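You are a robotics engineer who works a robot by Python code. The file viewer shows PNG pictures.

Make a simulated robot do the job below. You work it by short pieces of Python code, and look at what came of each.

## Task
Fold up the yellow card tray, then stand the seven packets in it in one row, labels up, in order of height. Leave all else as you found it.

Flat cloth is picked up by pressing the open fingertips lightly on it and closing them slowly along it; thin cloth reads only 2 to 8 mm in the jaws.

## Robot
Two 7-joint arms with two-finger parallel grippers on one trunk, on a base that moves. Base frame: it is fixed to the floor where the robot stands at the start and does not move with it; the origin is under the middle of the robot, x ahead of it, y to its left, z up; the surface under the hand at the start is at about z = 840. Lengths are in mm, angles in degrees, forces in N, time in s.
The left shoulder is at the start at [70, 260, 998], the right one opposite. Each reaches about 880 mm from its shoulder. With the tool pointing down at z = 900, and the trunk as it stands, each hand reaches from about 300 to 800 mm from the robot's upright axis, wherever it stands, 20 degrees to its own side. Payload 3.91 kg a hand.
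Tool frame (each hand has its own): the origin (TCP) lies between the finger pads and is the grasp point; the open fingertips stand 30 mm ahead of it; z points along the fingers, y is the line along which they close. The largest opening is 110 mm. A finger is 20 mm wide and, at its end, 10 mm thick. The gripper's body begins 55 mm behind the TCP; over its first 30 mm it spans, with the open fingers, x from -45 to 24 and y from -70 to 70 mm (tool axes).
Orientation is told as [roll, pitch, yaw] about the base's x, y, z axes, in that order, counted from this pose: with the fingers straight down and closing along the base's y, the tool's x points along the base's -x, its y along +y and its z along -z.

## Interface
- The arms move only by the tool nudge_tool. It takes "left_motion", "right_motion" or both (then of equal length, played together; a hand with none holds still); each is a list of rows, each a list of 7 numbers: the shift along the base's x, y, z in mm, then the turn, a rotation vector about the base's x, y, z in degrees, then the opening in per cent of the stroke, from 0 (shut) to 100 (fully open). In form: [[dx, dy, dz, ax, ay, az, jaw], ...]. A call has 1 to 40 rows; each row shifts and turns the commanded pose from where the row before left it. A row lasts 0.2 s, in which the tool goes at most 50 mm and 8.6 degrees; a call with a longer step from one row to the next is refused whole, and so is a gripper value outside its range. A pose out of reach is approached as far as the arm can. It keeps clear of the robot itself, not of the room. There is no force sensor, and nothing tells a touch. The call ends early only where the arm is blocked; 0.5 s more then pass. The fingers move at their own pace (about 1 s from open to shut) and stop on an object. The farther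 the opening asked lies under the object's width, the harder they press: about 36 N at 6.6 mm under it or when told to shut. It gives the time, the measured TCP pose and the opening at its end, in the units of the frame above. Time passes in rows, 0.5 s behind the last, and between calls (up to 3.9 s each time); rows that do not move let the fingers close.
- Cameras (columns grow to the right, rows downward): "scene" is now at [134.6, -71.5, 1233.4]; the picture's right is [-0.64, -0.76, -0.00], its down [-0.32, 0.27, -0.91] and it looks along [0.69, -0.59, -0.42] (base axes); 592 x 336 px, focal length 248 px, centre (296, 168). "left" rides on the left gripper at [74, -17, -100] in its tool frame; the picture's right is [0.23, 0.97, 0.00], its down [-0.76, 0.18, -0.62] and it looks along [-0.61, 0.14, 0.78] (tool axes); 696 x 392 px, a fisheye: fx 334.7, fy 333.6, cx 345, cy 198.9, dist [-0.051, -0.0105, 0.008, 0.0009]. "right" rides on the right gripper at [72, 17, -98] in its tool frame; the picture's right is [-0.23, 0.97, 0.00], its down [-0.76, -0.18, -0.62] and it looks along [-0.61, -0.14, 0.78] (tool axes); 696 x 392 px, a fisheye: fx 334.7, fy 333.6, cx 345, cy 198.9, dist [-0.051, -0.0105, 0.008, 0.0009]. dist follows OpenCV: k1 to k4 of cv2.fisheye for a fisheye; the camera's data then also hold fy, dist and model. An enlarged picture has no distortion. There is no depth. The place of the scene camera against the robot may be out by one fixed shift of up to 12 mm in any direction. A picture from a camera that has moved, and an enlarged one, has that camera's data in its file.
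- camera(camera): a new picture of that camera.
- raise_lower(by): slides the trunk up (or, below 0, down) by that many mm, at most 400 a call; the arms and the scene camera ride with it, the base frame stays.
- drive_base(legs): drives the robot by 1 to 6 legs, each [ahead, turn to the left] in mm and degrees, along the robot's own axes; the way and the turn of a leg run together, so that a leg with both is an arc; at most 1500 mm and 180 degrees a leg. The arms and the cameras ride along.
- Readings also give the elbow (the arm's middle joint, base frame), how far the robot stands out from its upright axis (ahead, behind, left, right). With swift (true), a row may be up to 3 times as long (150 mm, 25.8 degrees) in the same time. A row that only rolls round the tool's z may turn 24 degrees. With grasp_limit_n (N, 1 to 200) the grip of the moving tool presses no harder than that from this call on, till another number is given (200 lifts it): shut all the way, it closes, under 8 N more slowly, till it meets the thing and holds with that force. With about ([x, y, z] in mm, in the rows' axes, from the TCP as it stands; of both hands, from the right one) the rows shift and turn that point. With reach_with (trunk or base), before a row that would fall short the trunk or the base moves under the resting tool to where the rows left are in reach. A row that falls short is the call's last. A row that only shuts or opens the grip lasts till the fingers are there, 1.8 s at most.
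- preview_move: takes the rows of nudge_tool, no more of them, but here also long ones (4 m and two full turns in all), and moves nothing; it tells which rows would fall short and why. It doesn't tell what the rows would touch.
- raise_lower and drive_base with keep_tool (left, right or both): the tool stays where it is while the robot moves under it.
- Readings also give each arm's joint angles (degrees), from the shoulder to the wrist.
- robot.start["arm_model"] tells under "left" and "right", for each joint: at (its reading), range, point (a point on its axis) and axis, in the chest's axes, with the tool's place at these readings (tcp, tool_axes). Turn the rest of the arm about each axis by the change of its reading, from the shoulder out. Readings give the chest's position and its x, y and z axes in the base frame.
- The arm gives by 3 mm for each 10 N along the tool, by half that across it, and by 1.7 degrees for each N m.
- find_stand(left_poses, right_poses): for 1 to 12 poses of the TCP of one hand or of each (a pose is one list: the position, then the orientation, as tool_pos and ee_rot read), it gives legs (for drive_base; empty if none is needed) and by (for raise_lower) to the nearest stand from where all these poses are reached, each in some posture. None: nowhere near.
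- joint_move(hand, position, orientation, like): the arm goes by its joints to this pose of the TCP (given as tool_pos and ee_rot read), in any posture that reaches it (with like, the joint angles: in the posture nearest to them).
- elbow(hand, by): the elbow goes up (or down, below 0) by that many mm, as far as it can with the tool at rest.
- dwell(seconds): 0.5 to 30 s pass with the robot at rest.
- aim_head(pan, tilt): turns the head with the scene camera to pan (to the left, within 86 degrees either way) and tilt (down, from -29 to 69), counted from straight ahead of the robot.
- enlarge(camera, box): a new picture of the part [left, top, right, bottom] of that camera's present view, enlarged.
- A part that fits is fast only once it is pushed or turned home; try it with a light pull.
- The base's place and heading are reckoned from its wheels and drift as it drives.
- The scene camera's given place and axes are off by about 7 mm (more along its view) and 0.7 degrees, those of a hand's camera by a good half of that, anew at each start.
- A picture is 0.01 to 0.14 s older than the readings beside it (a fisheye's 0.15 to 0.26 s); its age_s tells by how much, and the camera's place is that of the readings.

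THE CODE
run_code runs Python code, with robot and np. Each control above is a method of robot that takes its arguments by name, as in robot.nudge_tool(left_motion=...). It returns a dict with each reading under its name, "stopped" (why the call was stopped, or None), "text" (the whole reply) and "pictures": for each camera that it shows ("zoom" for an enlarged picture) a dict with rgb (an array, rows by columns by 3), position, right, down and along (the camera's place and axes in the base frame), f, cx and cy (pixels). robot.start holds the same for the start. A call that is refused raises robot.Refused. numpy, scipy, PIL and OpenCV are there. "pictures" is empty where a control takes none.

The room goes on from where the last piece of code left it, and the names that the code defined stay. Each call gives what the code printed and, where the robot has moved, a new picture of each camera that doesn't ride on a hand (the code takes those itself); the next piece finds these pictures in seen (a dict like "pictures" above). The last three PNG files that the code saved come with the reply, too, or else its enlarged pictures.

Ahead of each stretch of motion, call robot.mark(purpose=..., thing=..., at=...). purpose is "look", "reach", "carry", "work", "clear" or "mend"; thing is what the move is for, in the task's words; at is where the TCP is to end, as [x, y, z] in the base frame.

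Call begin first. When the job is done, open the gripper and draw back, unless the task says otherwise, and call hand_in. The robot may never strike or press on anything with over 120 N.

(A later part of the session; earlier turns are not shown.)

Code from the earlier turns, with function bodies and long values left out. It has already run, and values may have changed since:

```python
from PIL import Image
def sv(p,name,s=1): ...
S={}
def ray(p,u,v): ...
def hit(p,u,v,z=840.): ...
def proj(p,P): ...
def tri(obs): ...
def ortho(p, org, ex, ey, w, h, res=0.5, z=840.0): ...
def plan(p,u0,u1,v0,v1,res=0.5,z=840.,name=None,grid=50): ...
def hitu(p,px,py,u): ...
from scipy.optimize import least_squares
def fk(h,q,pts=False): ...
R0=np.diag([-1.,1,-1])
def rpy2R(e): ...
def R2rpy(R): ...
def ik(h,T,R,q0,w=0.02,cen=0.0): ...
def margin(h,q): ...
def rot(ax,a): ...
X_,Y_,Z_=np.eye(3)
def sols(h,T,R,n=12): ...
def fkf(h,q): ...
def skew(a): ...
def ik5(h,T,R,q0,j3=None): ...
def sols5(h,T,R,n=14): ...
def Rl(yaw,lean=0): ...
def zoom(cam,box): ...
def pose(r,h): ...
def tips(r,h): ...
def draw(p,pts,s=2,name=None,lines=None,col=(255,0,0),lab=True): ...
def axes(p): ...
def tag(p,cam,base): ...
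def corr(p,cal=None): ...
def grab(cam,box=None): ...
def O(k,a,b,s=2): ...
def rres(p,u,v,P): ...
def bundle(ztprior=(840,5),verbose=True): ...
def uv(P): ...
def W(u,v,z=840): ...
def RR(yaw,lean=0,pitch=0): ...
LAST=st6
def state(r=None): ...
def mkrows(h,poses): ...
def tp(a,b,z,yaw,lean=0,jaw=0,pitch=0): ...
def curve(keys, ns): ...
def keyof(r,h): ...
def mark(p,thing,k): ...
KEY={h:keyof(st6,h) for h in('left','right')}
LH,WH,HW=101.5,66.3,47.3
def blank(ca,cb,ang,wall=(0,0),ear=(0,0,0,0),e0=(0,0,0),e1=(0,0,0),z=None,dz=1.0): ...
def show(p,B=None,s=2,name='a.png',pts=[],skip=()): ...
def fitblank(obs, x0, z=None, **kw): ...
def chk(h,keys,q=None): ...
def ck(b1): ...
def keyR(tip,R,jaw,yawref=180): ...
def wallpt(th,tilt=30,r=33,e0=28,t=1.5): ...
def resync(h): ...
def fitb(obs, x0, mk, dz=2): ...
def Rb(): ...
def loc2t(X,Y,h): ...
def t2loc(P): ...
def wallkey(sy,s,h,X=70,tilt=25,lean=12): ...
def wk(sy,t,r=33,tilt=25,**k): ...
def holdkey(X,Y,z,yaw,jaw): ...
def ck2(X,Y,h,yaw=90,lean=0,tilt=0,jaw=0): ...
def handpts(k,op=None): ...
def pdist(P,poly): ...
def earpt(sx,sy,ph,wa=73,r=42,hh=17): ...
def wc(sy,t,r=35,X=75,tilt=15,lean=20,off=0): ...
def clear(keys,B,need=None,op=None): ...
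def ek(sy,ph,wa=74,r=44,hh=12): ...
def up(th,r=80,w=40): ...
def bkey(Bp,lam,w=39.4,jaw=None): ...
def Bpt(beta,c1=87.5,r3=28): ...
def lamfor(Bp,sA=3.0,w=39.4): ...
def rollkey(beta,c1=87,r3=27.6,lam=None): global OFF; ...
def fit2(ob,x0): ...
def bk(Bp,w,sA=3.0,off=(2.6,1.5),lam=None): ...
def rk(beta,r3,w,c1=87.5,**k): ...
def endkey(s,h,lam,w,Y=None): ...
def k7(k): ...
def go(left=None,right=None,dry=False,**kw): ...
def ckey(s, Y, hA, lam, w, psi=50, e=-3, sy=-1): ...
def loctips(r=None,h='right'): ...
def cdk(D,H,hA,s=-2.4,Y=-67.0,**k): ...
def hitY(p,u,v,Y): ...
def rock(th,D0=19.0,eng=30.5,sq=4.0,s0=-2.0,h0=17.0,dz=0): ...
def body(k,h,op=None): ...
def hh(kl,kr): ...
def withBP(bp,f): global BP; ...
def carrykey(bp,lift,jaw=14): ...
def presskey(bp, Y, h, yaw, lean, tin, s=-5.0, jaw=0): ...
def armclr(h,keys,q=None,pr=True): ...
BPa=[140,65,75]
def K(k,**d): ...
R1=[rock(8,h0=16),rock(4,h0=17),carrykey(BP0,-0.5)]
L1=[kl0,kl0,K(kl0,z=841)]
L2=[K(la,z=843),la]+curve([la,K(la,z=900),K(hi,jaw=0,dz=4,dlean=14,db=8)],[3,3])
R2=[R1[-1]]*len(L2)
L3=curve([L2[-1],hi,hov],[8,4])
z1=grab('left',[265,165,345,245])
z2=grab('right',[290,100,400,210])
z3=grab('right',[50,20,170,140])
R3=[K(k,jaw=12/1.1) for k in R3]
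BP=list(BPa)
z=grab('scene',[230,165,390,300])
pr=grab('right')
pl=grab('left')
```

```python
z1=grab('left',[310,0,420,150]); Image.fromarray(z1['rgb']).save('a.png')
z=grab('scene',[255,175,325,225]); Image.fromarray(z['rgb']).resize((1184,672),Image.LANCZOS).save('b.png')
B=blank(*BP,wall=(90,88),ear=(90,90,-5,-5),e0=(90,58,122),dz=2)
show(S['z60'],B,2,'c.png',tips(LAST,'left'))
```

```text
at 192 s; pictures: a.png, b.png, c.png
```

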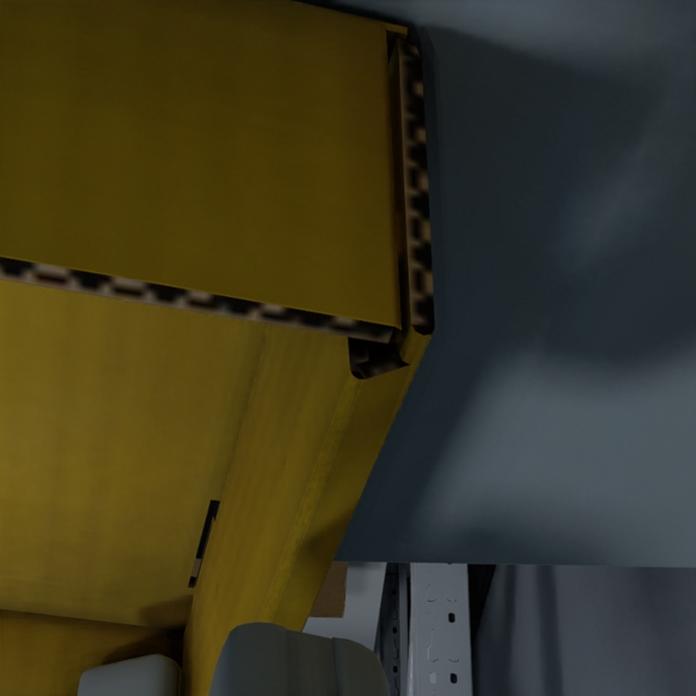

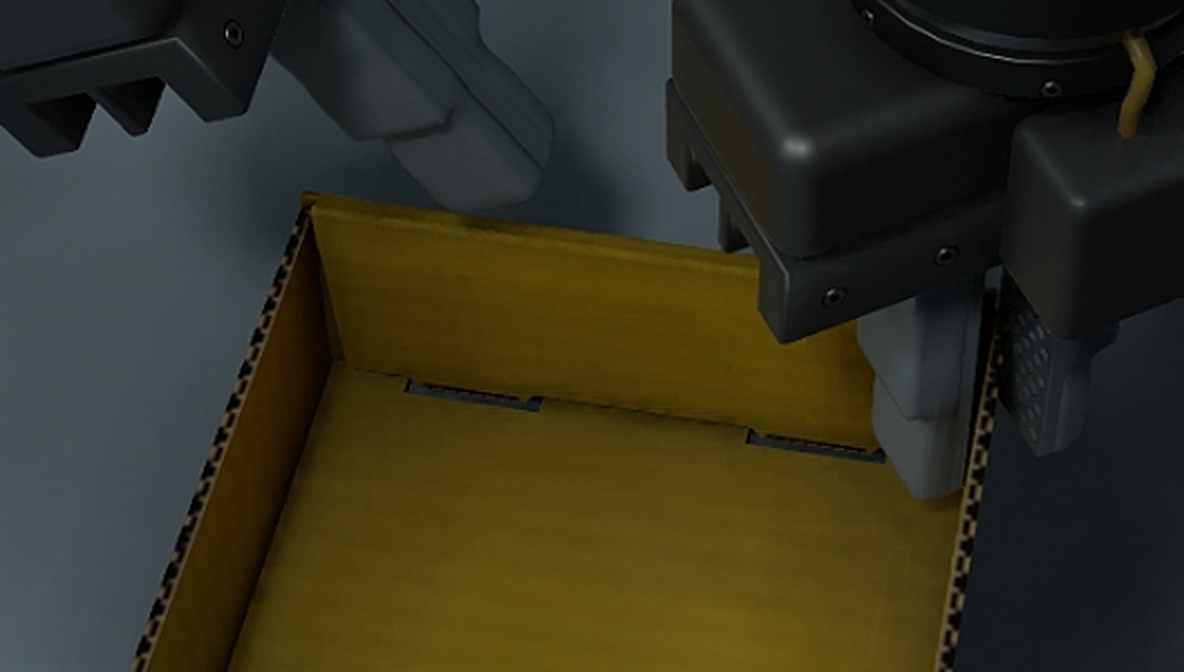

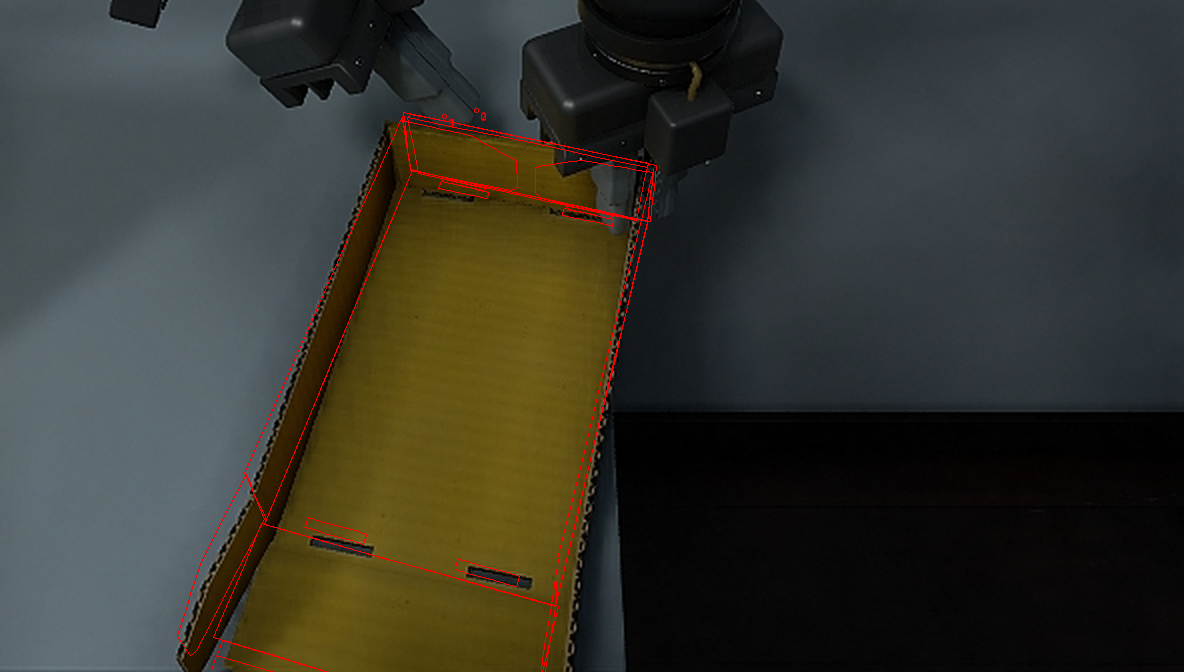

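```python
def fitslots(p,obs,x0=None,z=843.5,s=2):
    # obs: (u,v,X,Y) of floor points in the picture shown at scale s
    Q=np.array([uv(hit(corr(p),u/s,v/s,z))[:2] for u,v,X,Y in obs]); Lc=np.array([(Y,-X) for u,v,X,Y in obs],float)
    def f(x):
        t=np.radians(x[2]); return (Lc@np.array([[np.cos(t),np.sin(t)],[-np.sin(t),np.cos(t)]])+x[:2]-Q).ravel()
    r=least_squares(f,BP if x0 is None else x0); print('fit',r.x.round(1),'res',np.abs(r.fun).max().round(1)); return list(r.x)
bp=fitslots(S['z60'],[(310,540,-96,48.5),(373,552,-96,21),(467,571,-96,-21),(532,583,-96,-48.5),(422,194,96,48.5),(473,200,96,21),(549,211,96,-21)])
BP=bp; loctips(); loctips(h='left')
for u,v in((432,332),(360,378),(410,362),(418,30)): print(hitY(z1,u,v,67.5 if u>415 else 63.5))
```

```text
fit [136.6  66.9  78.9] res 1.8
0 [-23.5 -67.7  21. ]
1 [ -7.3 -56.   21. ]
2 [-14.7 -79.8  21. ]
3 [  1.5 -68.   21. ]
0 [-4.2 16.4 74.9]
1 [-3.  33.6 64.9]
2 [-4.1 16.4 74.9]
3 [-2.9 33.6 64.9]
[ 1.9 67.5 55. ]
[-4.2 63.5 58.1]
[ 0.9 63.5 55.1]
[ 1.5 67.5 13.3]
at 192 s; pictures: none, as the robot has not moved
```

```python
Ls=[presskey(BP,38,h,176,30,6,s=-8) for h in(59,54,50,46,43,43)]
kr=KEY['right'].copy(); Rs=[K(kr,dz=-1),K(kr,dz=-2),K(kr,dz=-2.5),K(kr,dz=-3),K(kr,dz=-3),K(kr,dz=-3)]
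print([round(hh(a,b)) for a,b in zip(Ls,Rs)])
mark('work','yellow card tray: press the top of the inner wall down',Ls[-1])
r=go(left=Ls,right=Rs); state(); loctips(h='left'); print(r['text'][:200]); print([k for k in r if k not in LAST or 'ound' in k])
z1=grab('left',[310,0,420,150]); Image.fromarray(z1['rgb']).save('a.png')
z=grab('scene',[255,175,325,225]); Image.fromarray(z['rgb']).resize((1184,672),Image.LANCZOS).save('b.png')
```

```text
[31, 31, 32, 33, 34, 34]
left: tip [232.7  78.2 896.6] yaw/pitch/lean [-103.8   -0.5  -31.3] err [-0.7  0.7  6.4] rerr [-0.8 -0.2 -0.1] open 0.1 q [95, 22, -106, 94, -45, 12, 62] elbow [ 112.  427. 1207.]
right: tip [211.7 -16.3 859.1] yaw/pitch/lean [-155.6   -0.     0.7] err [ 0.3 -0.1  1.6] rerr [ 0.7 -0.  -0.6] open 14.9 q [106, 5, -126, 94, -54, 14, -25] elbow [ 129. -208. 1274.]
t 192.8 chest [-314.3   51.2 1185.6] stopped None
0 [-10.2  21.   59.6]
1 [-8.8 38.2 49.5]
2 [-10.1  21.   59.6]
3 [-8.7 38.2 49.5]
time_s: 192.8
left_tool_pos: [579.0, -714.3, 922.2]
left_ee_rot: [8.7, -30.2, -124.4]
left_opening: 0.1
left_joint angles: [94.8, 21.8, -105.9, 94.3, -45.3, 12.0, 62.0]
left_elbow: [569.8, -359.5, 120
[]
at 193 s; pictures: scene, a.png, b.png
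```

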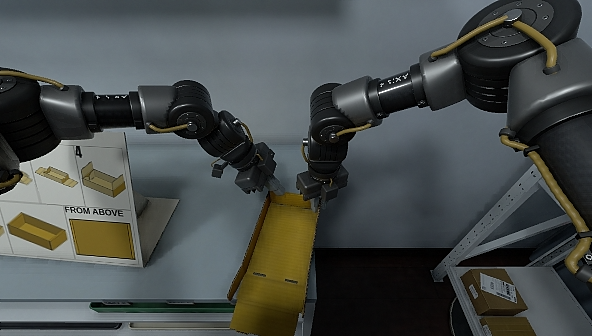

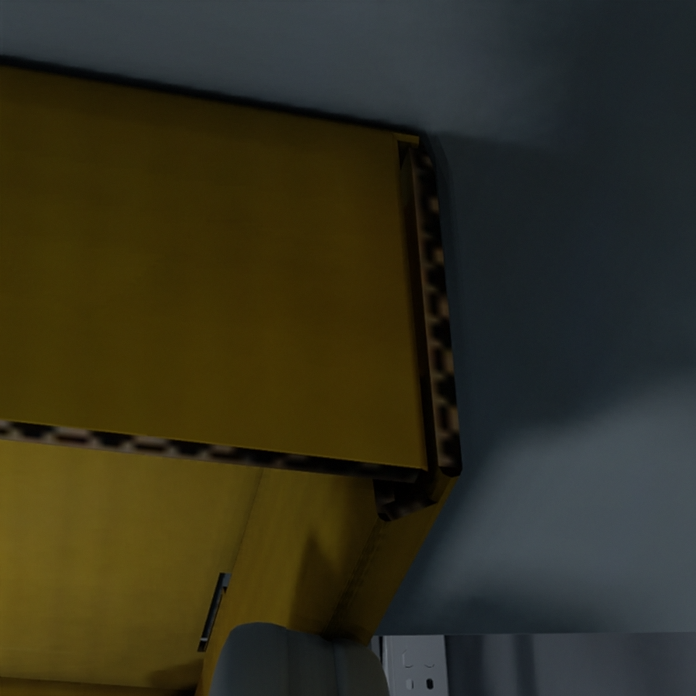

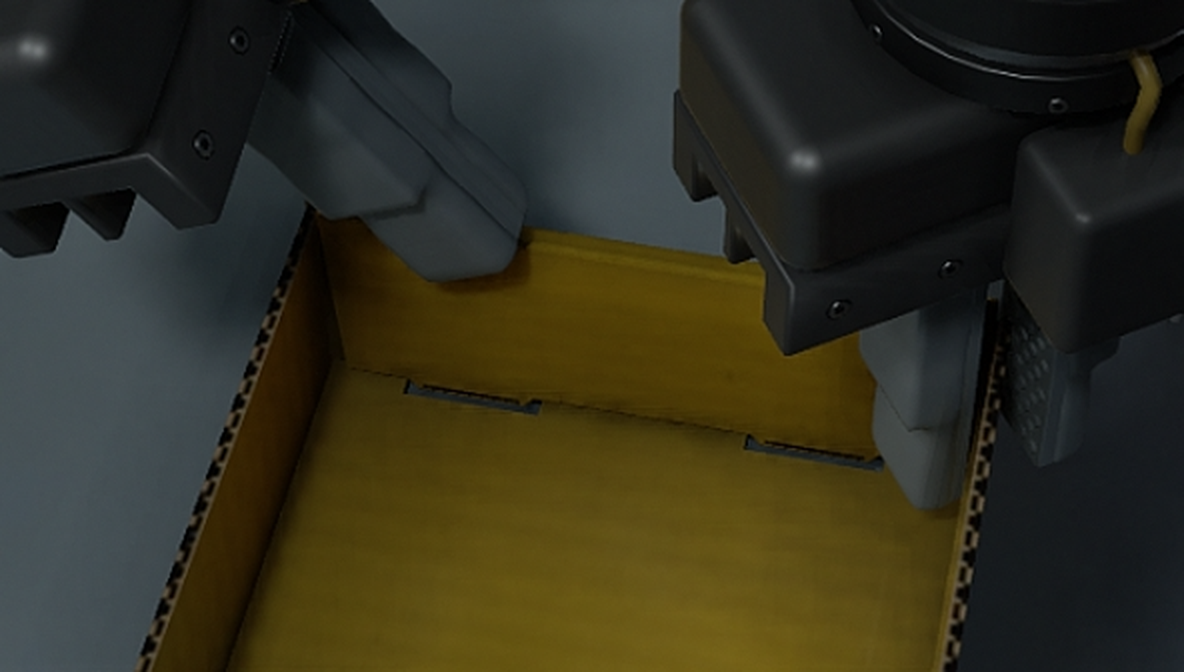

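```python
zs=grab('scene',[0,195,140,270]); Image.fromarray(zs['rgb']).resize((1184,672),Image.LANCZOS).save('c.png')
kl=KEY['left'].copy(); kr=KEY['right'].copy()
Ls=[K(kl,dz=-1.5),K(kl,dz=-3),K(kl,dz=-3),K(kl,dz=-3)]; Rs=[kr,K(kr,jaw=19/1.1),K(kr,jaw=19/1.1),K(kr,jaw=19/1.1)]
mark('work','yellow card tray: press the top of the inner wall down',Ls[-1])
r=go(left=Ls,right=Rs); state(); loctips(h='left'); loctips()
z1=grab('left',[310,0,420,150]); Image.fromarray(z1['rgb']).save('a.png')
z=grab('scene',[255,175,325,225]); Image.fromarray(z['rgb']).resize((1184,672),Image.LANCZOS).save('b.png')
```

```text
left: tip [231.9  77.5 895.2] yaw/pitch/lean [-103.9   -0.7  -31.3] err [-1.6  0.   8. ] rerr [-0.7 -0.4 -0.1] open 0.1 q [94, 22, -106, 94, -45, 12, 62] elbow [ 113.  432. 1205.]
right: tip [209.1 -15.6 859.3] yaw/pitch/lean [-154.9    0.4    0.2] err [-2.   0.8  1.8] rerr [0.2 0.4 0.1] open 19.5 q [106, 4, -126, 94, -55, 15, -26] elbow [ 131. -211. 1275.]
t 193.7 chest [-314.5   51.  1185.4] stopped None
0 [-10.8  20.2  58.2]
1 [-9.3 37.4 48.1]
2 [-10.7  20.2  58.2]
3 [-9.2 37.4 48.1]
0 [-28.3 -65.   17.4]
1 [-12.1 -53.2  17.3]
2 [-16.7 -80.8  17.3]
3 [ -0.6 -68.9  17.2]
at 194 s; pictures: scene, c.png, a.png, b.png
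```

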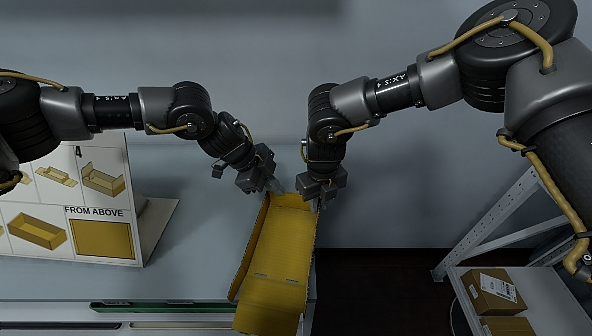

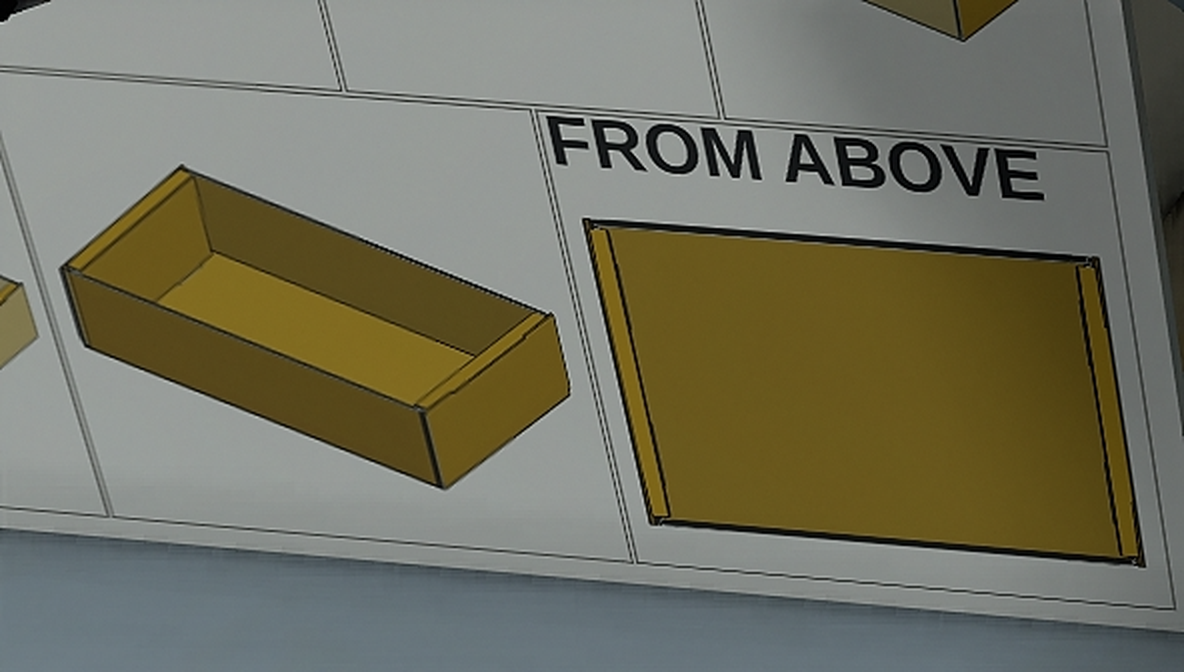

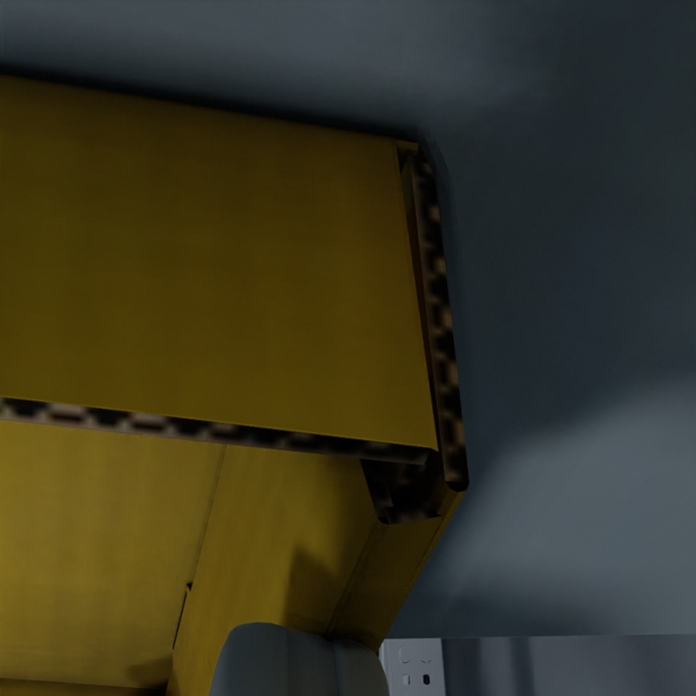

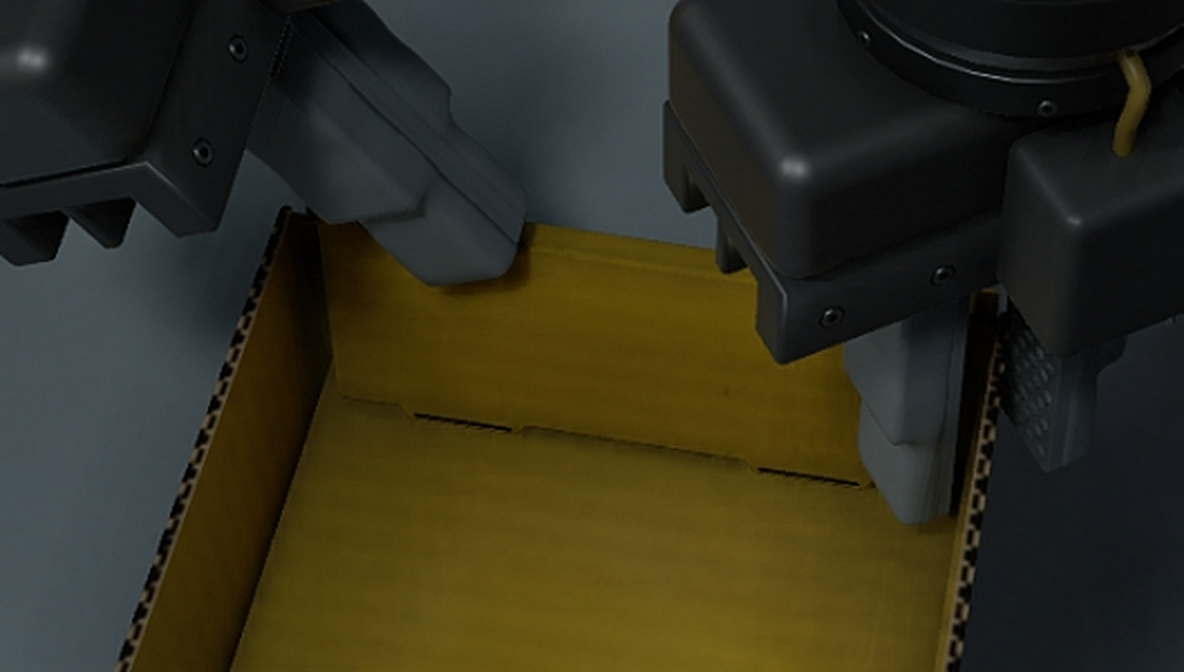

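```python
kr=KEY['right'].copy(); ex=Rb()@np.array([0,-1,0.]); print(ex)
def sh(k,dX=0,dY=0,**d):
    v=Rb()@np.array([dY,-dX,0.]); return K(K(k,da=v[0],db=v[1]),**d)
Rs=[sh(kr,1.5),sh(kr,2.5,jaw=15.5/1.1),sh(kr,2.5,jaw=15.5/1.1),sh(kr,2.5,jaw=15.5/1.1)]
mark('work','yellow card tray: press the inner wall out against the ears',Rs[-1])
r=go(right=Rs); state(); loctips(h='left'); loctips(); print(r['text'][:120])
z1=grab('left',[310,0,420,150]); Image.fromarray(z1['rgb']).save('a.png')
z=grab('scene',[255,175,325,225]); Image.fromarray(z['rgb']).resize((1184,672),Image.LANCZOS).save('b.png')
```

```text
[ 1.  -0.2  0. ]
left: tip [232.5  77.3 895.2] yaw/pitch/lean [-103.9   -0.8  -31.4] err [-1.1 -0.1  8. ] rerr [-0.9 -0.5 -0.1] open 0.1 q [94, 22, -106, 94, -45, 11, 62] elbow [ 113.  432. 1205.]
right: tip [211.7 -17.  859.5] yaw/pitch/lean [-154.9    0.5    0.3] err [-1.8 -0.2  2. ] rerr [0.3 0.5 0.1] open 16.8 q [106, 4, -126, 93, -54, 15, -26] elbow [ 127. -210. 1276.]
t 194.6 chest [-314.3   51.  1185.4] stopped None
0 [-10.3  20.1  58.2]
1 [-8.7 37.3 48.2]
2 [-10.2  20.1  58.2]
3 [-8.6 37.3 48.2]
0 [-24.7 -67.   17.6]
1 [ -8.6 -55.2  17.5]
2 [-14.7 -80.6  17.5]
3 [  1.4 -68.7  17.4]
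time_s: 194.6
left_tool_pos: [578.4, -715.0, 920.8]
left_ee_rot: [9.1, -30.2, -124.6]
left_opening: 0.1
left_joint angle
at 195 s; pictures: scene, a.png, b.png
```

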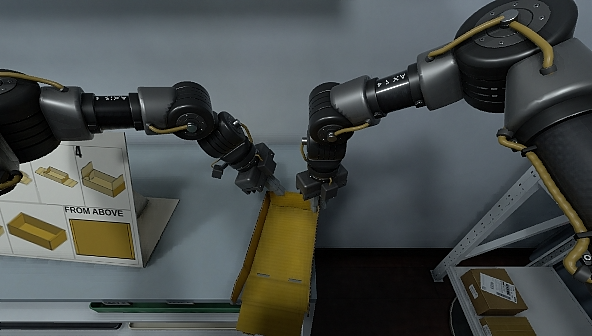

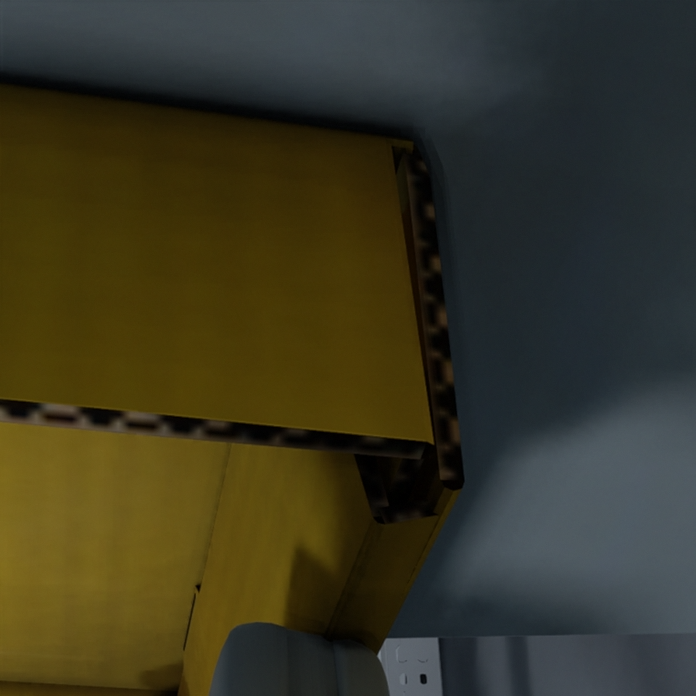

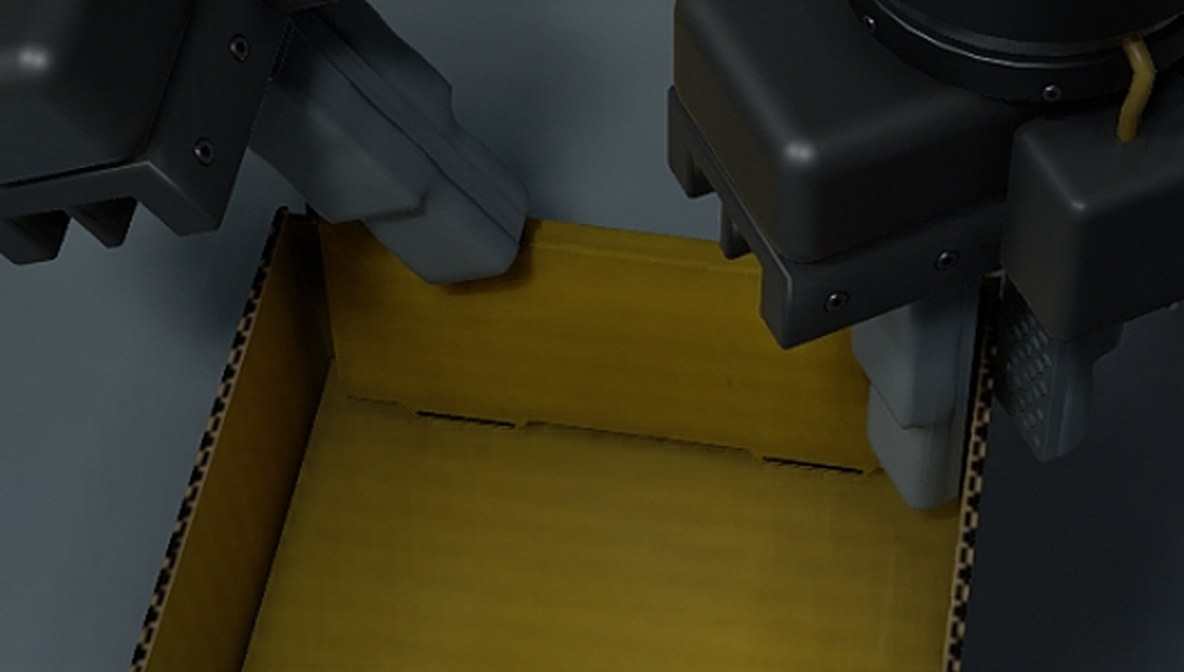

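```python
kr=KEY['right'].copy()
Rs=[K(kr,jaw=12/1.1)]*3
r=go(right=Rs); state(); loctips(h='left'); loctips(); print(r['text'][:120])
z1=grab('left',[310,0,420,150]); Image.fromarray(z1['rgb']).save('a.png')
z=grab('scene',[255,175,325,225]); Image.fromarray(z['rgb']).resize((1184,672),Image.LANCZOS).save('b.png')
```

```text
left: tip [232.4  77.3 895.2] yaw/pitch/lean [-104.    -0.7  -31.4] err [-1.1 -0.1  8. ] rerr [-0.9 -0.5 -0.2] open 0.1 q [94, 22, -106, 94, -45, 11, 62] elbow [ 113.  432. 1205.]
right: tip [211.7 -16.8 859.6] yaw/pitch/lean [-154.9    0.5    0.3] err [-1.8  0.   2.1] rerr [0.3 0.5 0.1] open 15.7 q [106, 4, -126, 93, -55, 15, -26] elbow [ 127. -210. 1276.]
t 195.6 chest [-314.3   51.1 1185.4] stopped None
0 [-10.3  20.   58.2]
1 [-8.8 37.3 48.2]
2 [-10.2  20.   58.2]
3 [-8.7 37.3 48.2]
0 [-24.4 -67.2  17.7]
1 [ -8.2 -55.4  17.6]
2 [-15.1 -79.9  17.6]
3 [  1.  -68.1  17.5]
time_s: 195.6
left_tool_pos: [578.4, -715.0, 920.8]
left_ee_rot: [9.1, -30.2, -124.7]
left_opening: 0.1
left_joint angle
at 196 s; pictures: scene, a.png, b.png
```

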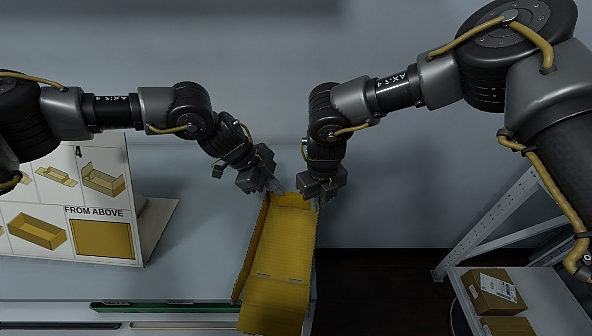

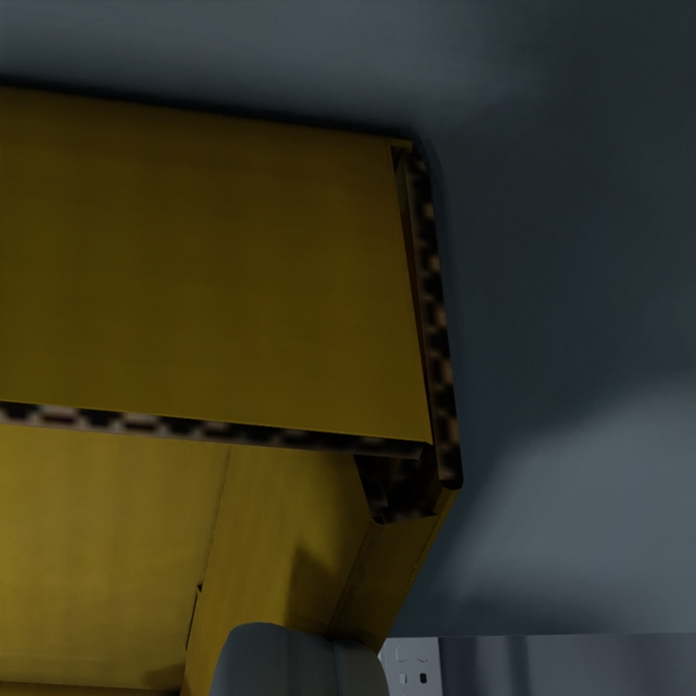

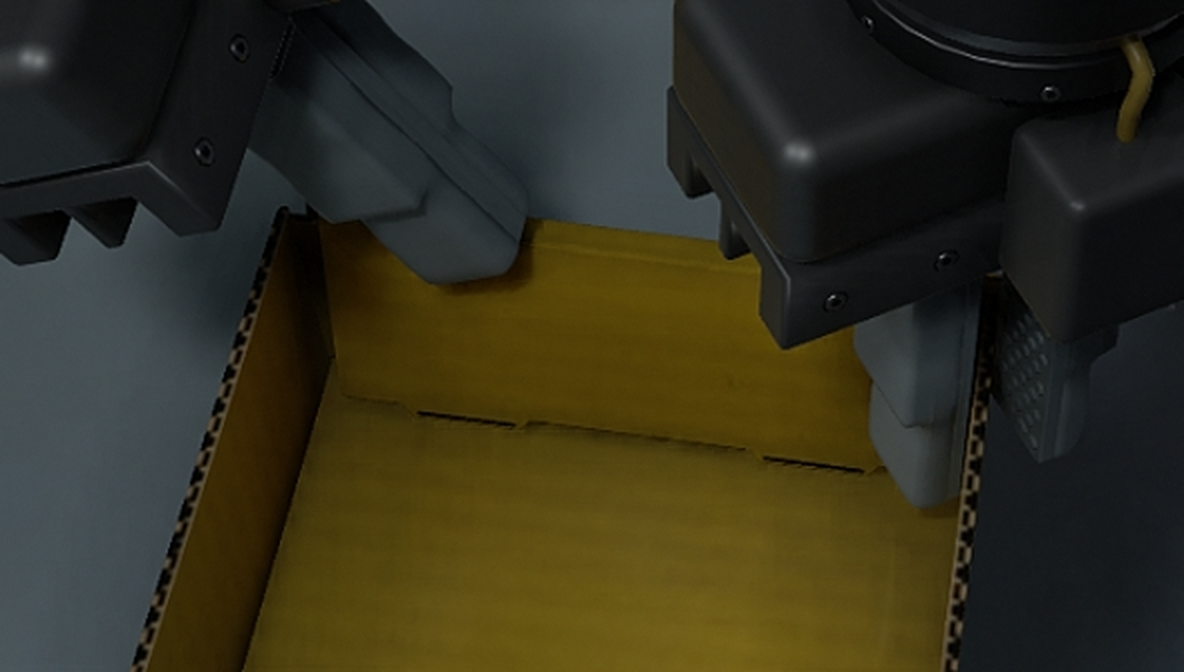

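```python
z=grab('scene',[230,165,390,300]); S['z61']=z
Image.fromarray(z['rgb']).resize((1184,672),Image.LANCZOS).save('a.png')
z2=grab('right',[280,90,410,220]); Image.fromarray(z2['rgb']).save('b.png')
z3=grab('scene',[268,198,304,216]); Image.fromarray(z3['rgb']).resize((1184,672),Image.LANCZOS).save('c.png')
```

```text
at 196 s; pictures: a.png, b.png, c.png
```

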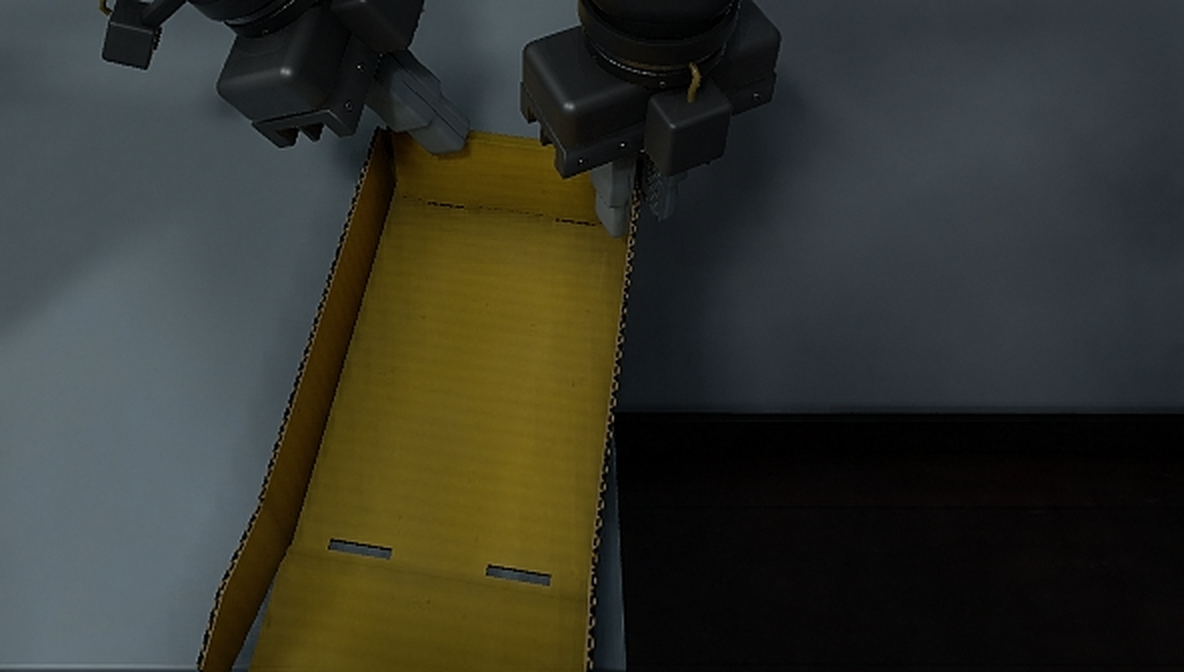

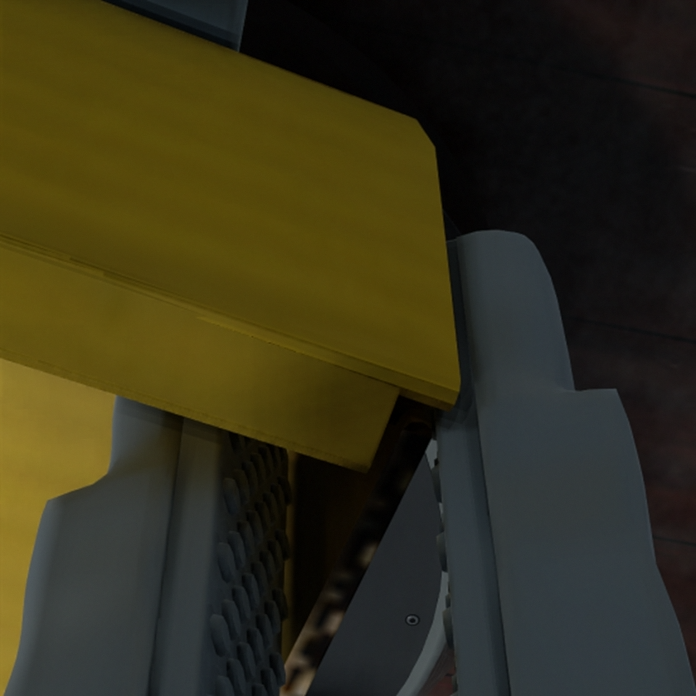

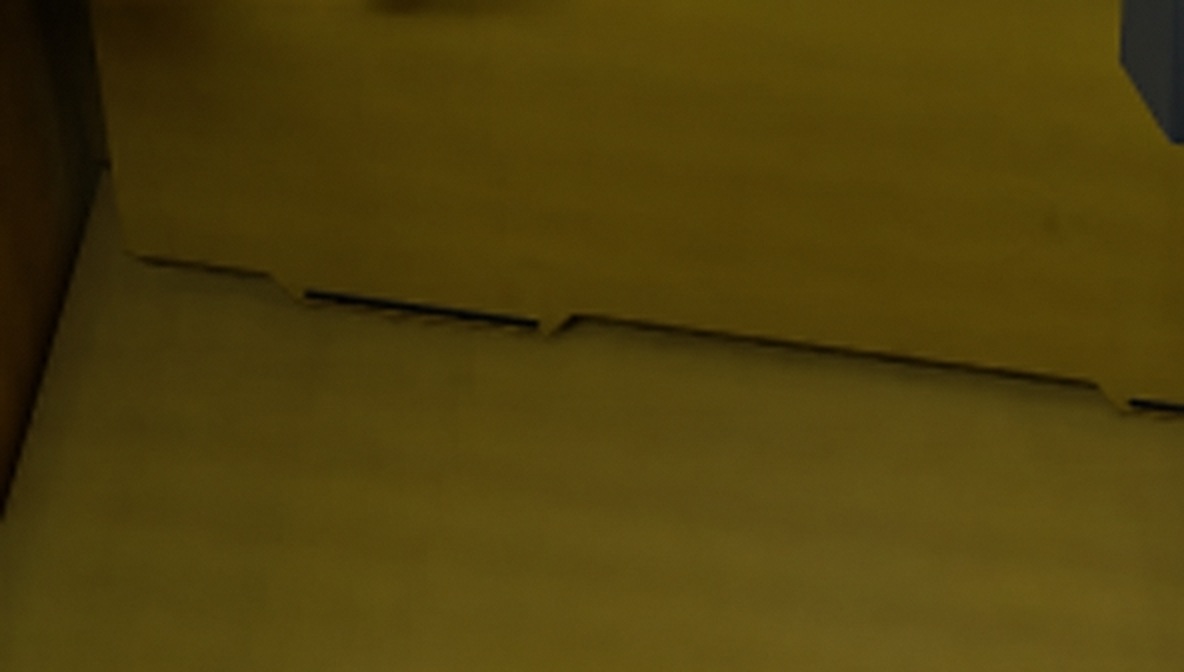

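```python
BP=fitslots(S['z61'],[(329,544,-96,48.5),(391,554,-96,21),(487,570,-96,-21),(550,580,-96,-48.5),(396,185,98.5,64.8),(293,545,-100,64.8)])
loctips(); loctips(h='left'); print(KEY['right'],KEY['left'])
print(hitY(z2,460,395,-67.5),hitY(z2,428,135,-67.5))
def pinch(psi,e,w,h,w0=None,jaw=None,s=1.5,Y=-67.5):
    # centred as for an opening w0 with the outer pad on the corner
    w0=w if w0 is None else w0
    k=ckey(s,Y,h,0,w0,psi=psi,e=e); k[3]+=360*np.round((KEY['right'][3]-k[3])/360); k[5]=(w if jaw is None else jaw)/1.1; return k
for psi in(50,45,40,35,30,25,20):
    k=pinch(psi,2,20,8); print(psi,k.round(1),round(hh(KEY['left'],k)))
```

```text
fit [136.6  62.5  81. ] res 0.8
0 [-27.6 -65.7  17.7]
1 [-11.  -54.4  17.6]
2 [-18.8 -78.7  17.6]
3 [ -2.2 -67.4  17.5]
0 [-10.3  21.   58.2]
1 [-8.1 38.2 48.2]
2 [-10.2  21.   58.2]
3 [-8.  38.2 48.2]
[213.7 -17.  857.5 205.    0.   10.9   0. ] [233.3  77.8 886.9 256.4 -30.5   0.   -0.4]
[  3.2 -67.5  49.3] [  1.4 -67.5   1.6]
50 [224.3 -10.7 850.  211.   -0.   18.2   0. ] 27
45 [223.5 -11.1 850.  216.   -0.   18.2   0. ] 30
40 [222.7 -11.5 850.  221.   -0.   18.2   0. ] 34
35 [222.  -12.  850.  226.   -0.   18.2   0. ] 30
30 [221.3 -12.5 850.  231.   -0.   18.2   0. ] 27
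25 [220.6 -13.1 850.  236.   -0.   18.2   0. ] 24
20 [220.  -13.7 850.  241.   -0.   18.2   0. ] 22
at 196 s; pictures: none, as the robot has not moved
```

```python
def flat(psi,Y,h,jaw,s=-3.0,lam=0):
    R=Rb()@rot(Z_,-psi)@rot(X_,lam)@rot(Z_,180)@R0
    return keyR(loc2t(LH+s,Y,h),R,jaw/1.1,KEY['right'][3])
for psi in(0,5,10,15,20):
    print(psi,[round(hh(presskey(BP,38,48,176,ln,6,s=-8),flat(psi,-50,8,12))) for ln in(30,35,40)])
k=flat(0,-50,8,12); chk('right',[k]); armclr('left',[presskey(BP,38,48,176,ln,6,s=-8) for ln in(30,35,40)])
go(right=[K(KEY['right'],jaw=30),flat(25,-53,12,34,s=-5),flat(0,-50,8,30,s=-5)],dry=True)
```

```text
0 [6, 8, 9]
5 [7, 9, 10]
10 [7, 15, 17]
15 [8, 16, 24]
20 [10, 18, 26]
  r [226, -2, 850, 261, 0, 11, 0] q [100, 4, -118, 86, -64, 12, -88] e 0.0 m 20.0 elbow [ 135. -201. 1240.] wrist [ 226.   -2. 1070.]
forearm axis to sheet, hand to sheet, ik err, margin: [(82, 118, np.float64(0.0), 31), (69, 102, np.float64(0.0), 33), (57, 86, np.float64(0.0), 34)]
right rows 9 max step 4.0 max turn 7.7
every row is in reach
at 196 s; pictures: scene
```

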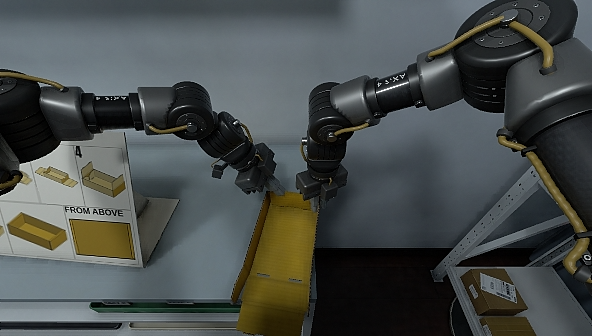

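```python
def flat(psi,Y,h,jaw,s=-3.0,lean=0):
    R=Rb()@rot(Y_,-lean)@rot(Z_,-psi)@rot(Z_,180)@R0
    return keyR(loc2t(LH+s,Y,h),R,jaw/1.1,KEY['right'][3])
B=blank(*BP,wall=(90,85),ear=(90,90,-5,-5),e0=(89,75,97),dz=2)
k0=KEY['right'].copy()
way=[k0,flat(55,-64,16,32,-12),flat(42,-58,14,40,-8),flat(22,-50,11,40,-6,6),flat(0,-41,9,30,-5.5,15)]
Rs=curve(way,[2,2,3,3]); print(Rs[-1].round(1))
clear(Rs,B); print([round(hh(KEY['left'],k)) for k in Rs]); chk('right',Rs[-1:]); go(right=Rs,dry=True)
```

```text
[225.    6.9 851.  261.3  14.8  27.3  -2.3]
end02:1 end02:2 end02:4 end02:5 end02:7 end00:7 end00:8 wall0:9 wall0:7 wall0:4
[34, 33, 32, 33, 27, 24, 24, 20, 12, 17]
  r [225, 7, 851, 261, 15, 27, -2] q [94, 16, -107, 94, -58, 3, -92] e 0.0 m 26.0 elbow [ 132. -280. 1203.] wrist [ 216.  -49. 1064.]
right rows 10 max step 4.1 max turn 8.3
every row is in reach
at 196 s; pictures: scene
```

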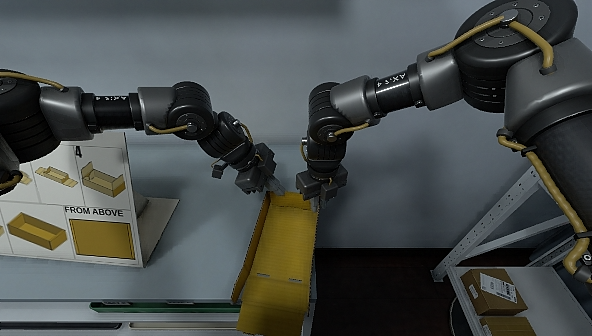

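```python
way=[k0,flat(55,-64,16,32,-12),flat(42,-56,14,40,-8,2),flat(22,-45,12,40,-6,13),flat(0,-37,10,30,-5.5,21)]
Rs=curve(way,[2,2,3,3])
clear(Rs[2:],B,need=2.5); d=[round(hh(KEY['left'],k)) for k in Rs]; print(d); assert min(d)>=18
mark('mend','yellow card tray: re-seat the pinch on the end wall',Rs[-1])
r=go(right=Rs); state(); loctips(); loctips(h='left')
z1=grab('left',[310,0,420,150]); Image.fromarray(z1['rgb']).save('a.png')
z=grab('scene',[255,165,345,225]); Image.fromarray(z['rgb']).resize((1184,672),Image.LANCZOS).save('b.png')
pr=grab('right'); Image.fromarray(pr['rgb']).resize((1392,784),Image.LANCZOS).save('c.png')
```

```text
end02:4 end02:5 end00:5 end00:6 end00:8 wall0:9 wall0:6 wall0:4
[35, 33, 33, 36, 32, 34, 36, 29, 26, 29]
left: tip [232.3  77.3 895.2] yaw/pitch/lean [-103.9   -0.7  -31.3] err [-1.2 -0.1  8. ] rerr [-0.7 -0.4 -0.1] open 0.1 q [94, 22, -106, 94, -45, 11, 62] elbow [ 113.  433. 1208.]
right: tip [226.    9.2 854.7] yaw/pitch/lean [-98.5  -3.2  20.6] err [ 0.4 -1.5  2.7] rerr [-0.2  0.  -0.1] open 29.6 q [104, 15, -127, 99, -34, 7, -85] elbow [ 128. -276. 1258.]
t 198.1 chest [-314.1   50.7 1186. ] stopped None
0 [-19.7 -47.9   9.1]
1 [-19.7 -29.2  16.2]
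2 [  9.9 -47.9   9.1]
3 [  9.9 -29.2  16.2]
0 [-10.4  21.   58.2]
1 [-8.3 38.2 48.1]
2 [-10.3  21.   58.2]
3 [-8.2 38.2 48.2]
at 198 s; pictures: scene, a.png, b.png, c.png
```

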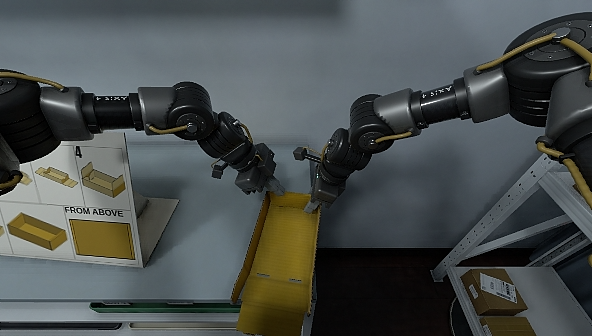

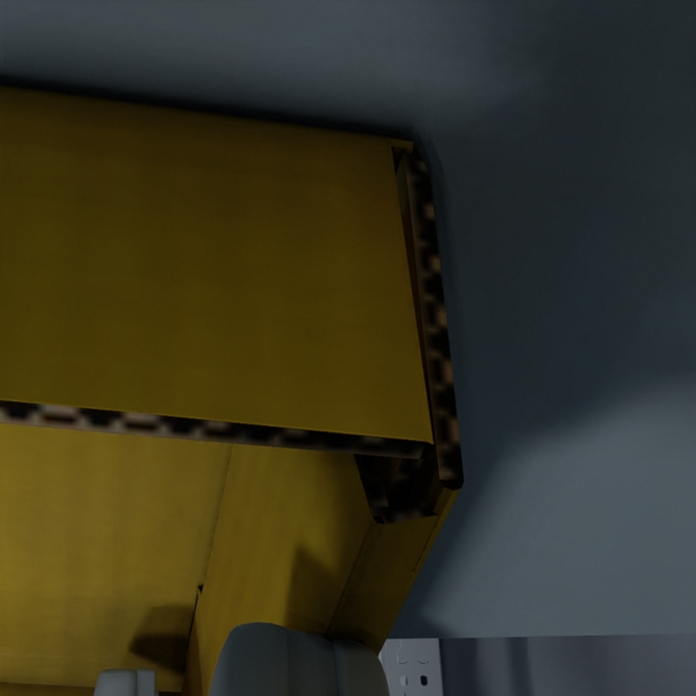

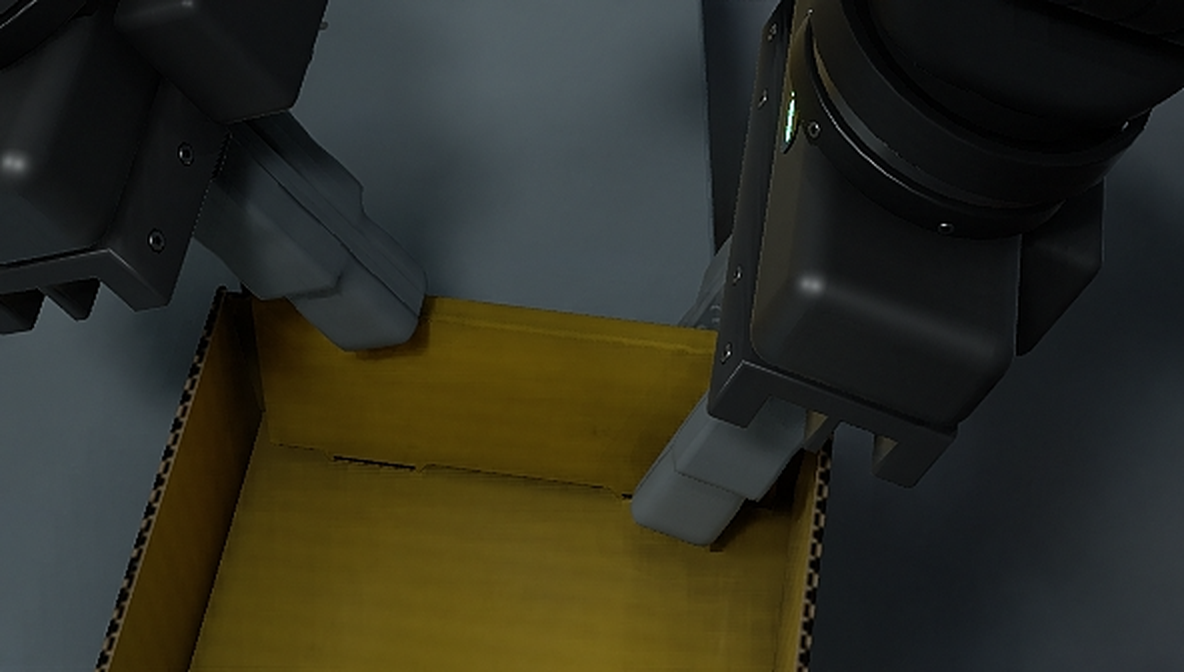

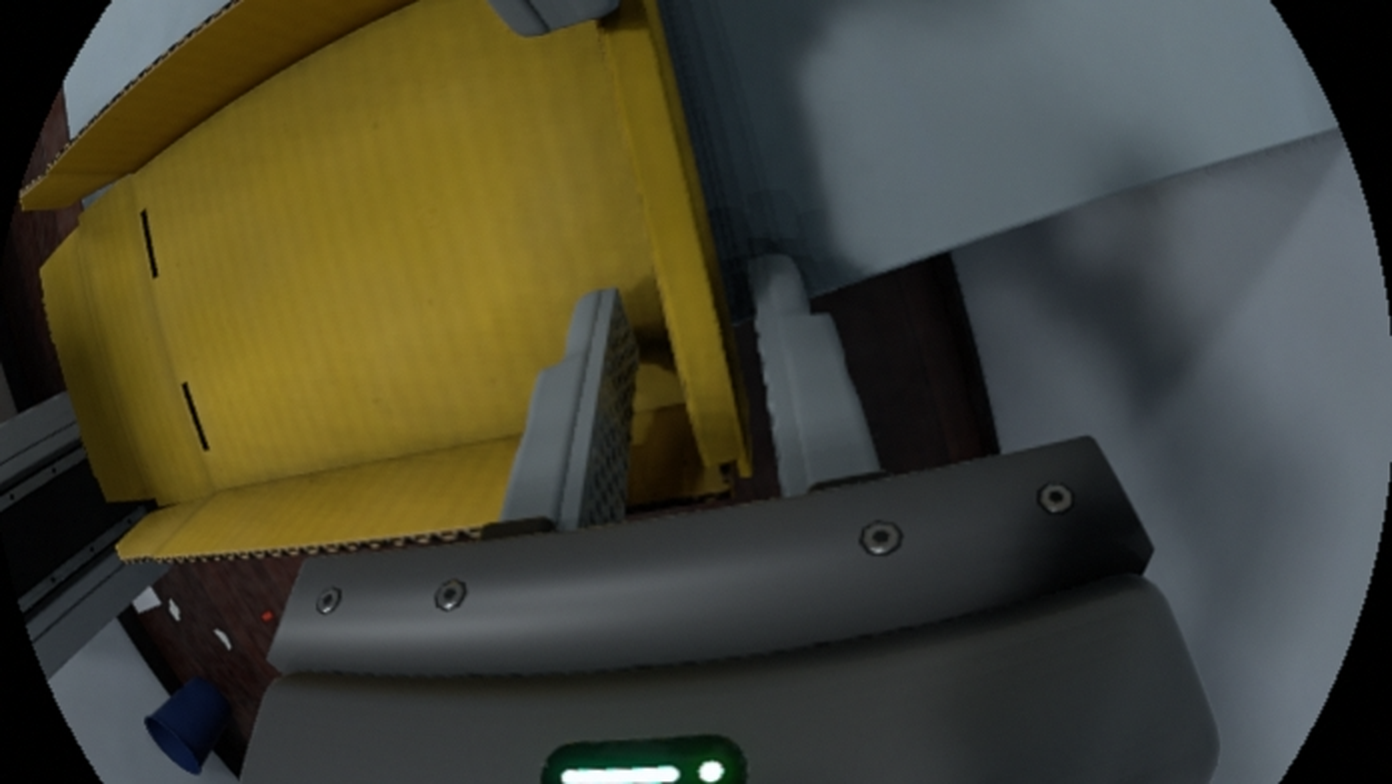

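```python
Rs=[flat(0,-37,8,15,-5.3,21)]*2+[flat(0,-37,8,11.5,-3.8,21)]*2+[flat(0,-37,8,8,-2.8,21)]*2+[flat(0,-37,8,4.8,-2.5,21)]*2
mark('work','yellow card tray: press the inner wall out against the ears',Rs[-1])
r=go(right=Rs); state(); loctips(); loctips(h='left'); print(r['text'][:150])
z1=grab('left',[310,0,420,150]); Image.fromarray(z1['rgb']).save('a.png')
z=grab('scene',[255,175,325,225]); Image.fromarray(z['rgb']).resize((1184,672),Image.LANCZOS).save('b.png')
pr=grab('right'); Image.fromarray(pr['rgb']).resize((1392,784),Image.LANCZOS).save('c.png')
```

```text
left: tip [231.6  77.4 895.2] yaw/pitch/lean [-103.8   -0.6  -31.2] err [-1.8 -0.   8. ] rerr [-0.7 -0.3 -0. ] open 0.1 q [94, 22, -106, 94, -45, 12, 62] elbow [ 113.  433. 1208.]
right: tip [228.1   8.8 852.7] yaw/pitch/lean [-98.5  -3.3  20.6] err [-0.5 -1.6  2.7] rerr [-0.1 -0.1 -0.1] open 8.7 q [104, 15, -127, 98, -34, 8, -86] elbow [ 125. -278. 1256.]
t 199.9 chest [-314.5   50.9 1186. ] stopped None
0 [ -7.1 -48.    7.1]
1 [ -7.1 -29.3  14.2]
2 [  1.6 -48.    7.1]
3 [  1.6 -29.3  14.2]
0 [-11.1  21.   58.2]
1 [-9.  38.2 48.1]
2 [-11.   21.   58.2]
3 [-8.9 38.2 48.1]
time_s: 199.9
left_tool_pos: [577.7, -714.7, 920.8]
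left_ee_rot: [8.8, -30.1, -124.4]
left_opening: 0.1
left_joint angles: [94.5, 21.9, -105.9, 94.5,
at 200 s; pictures: scene, a.png, b.png, c.png
```

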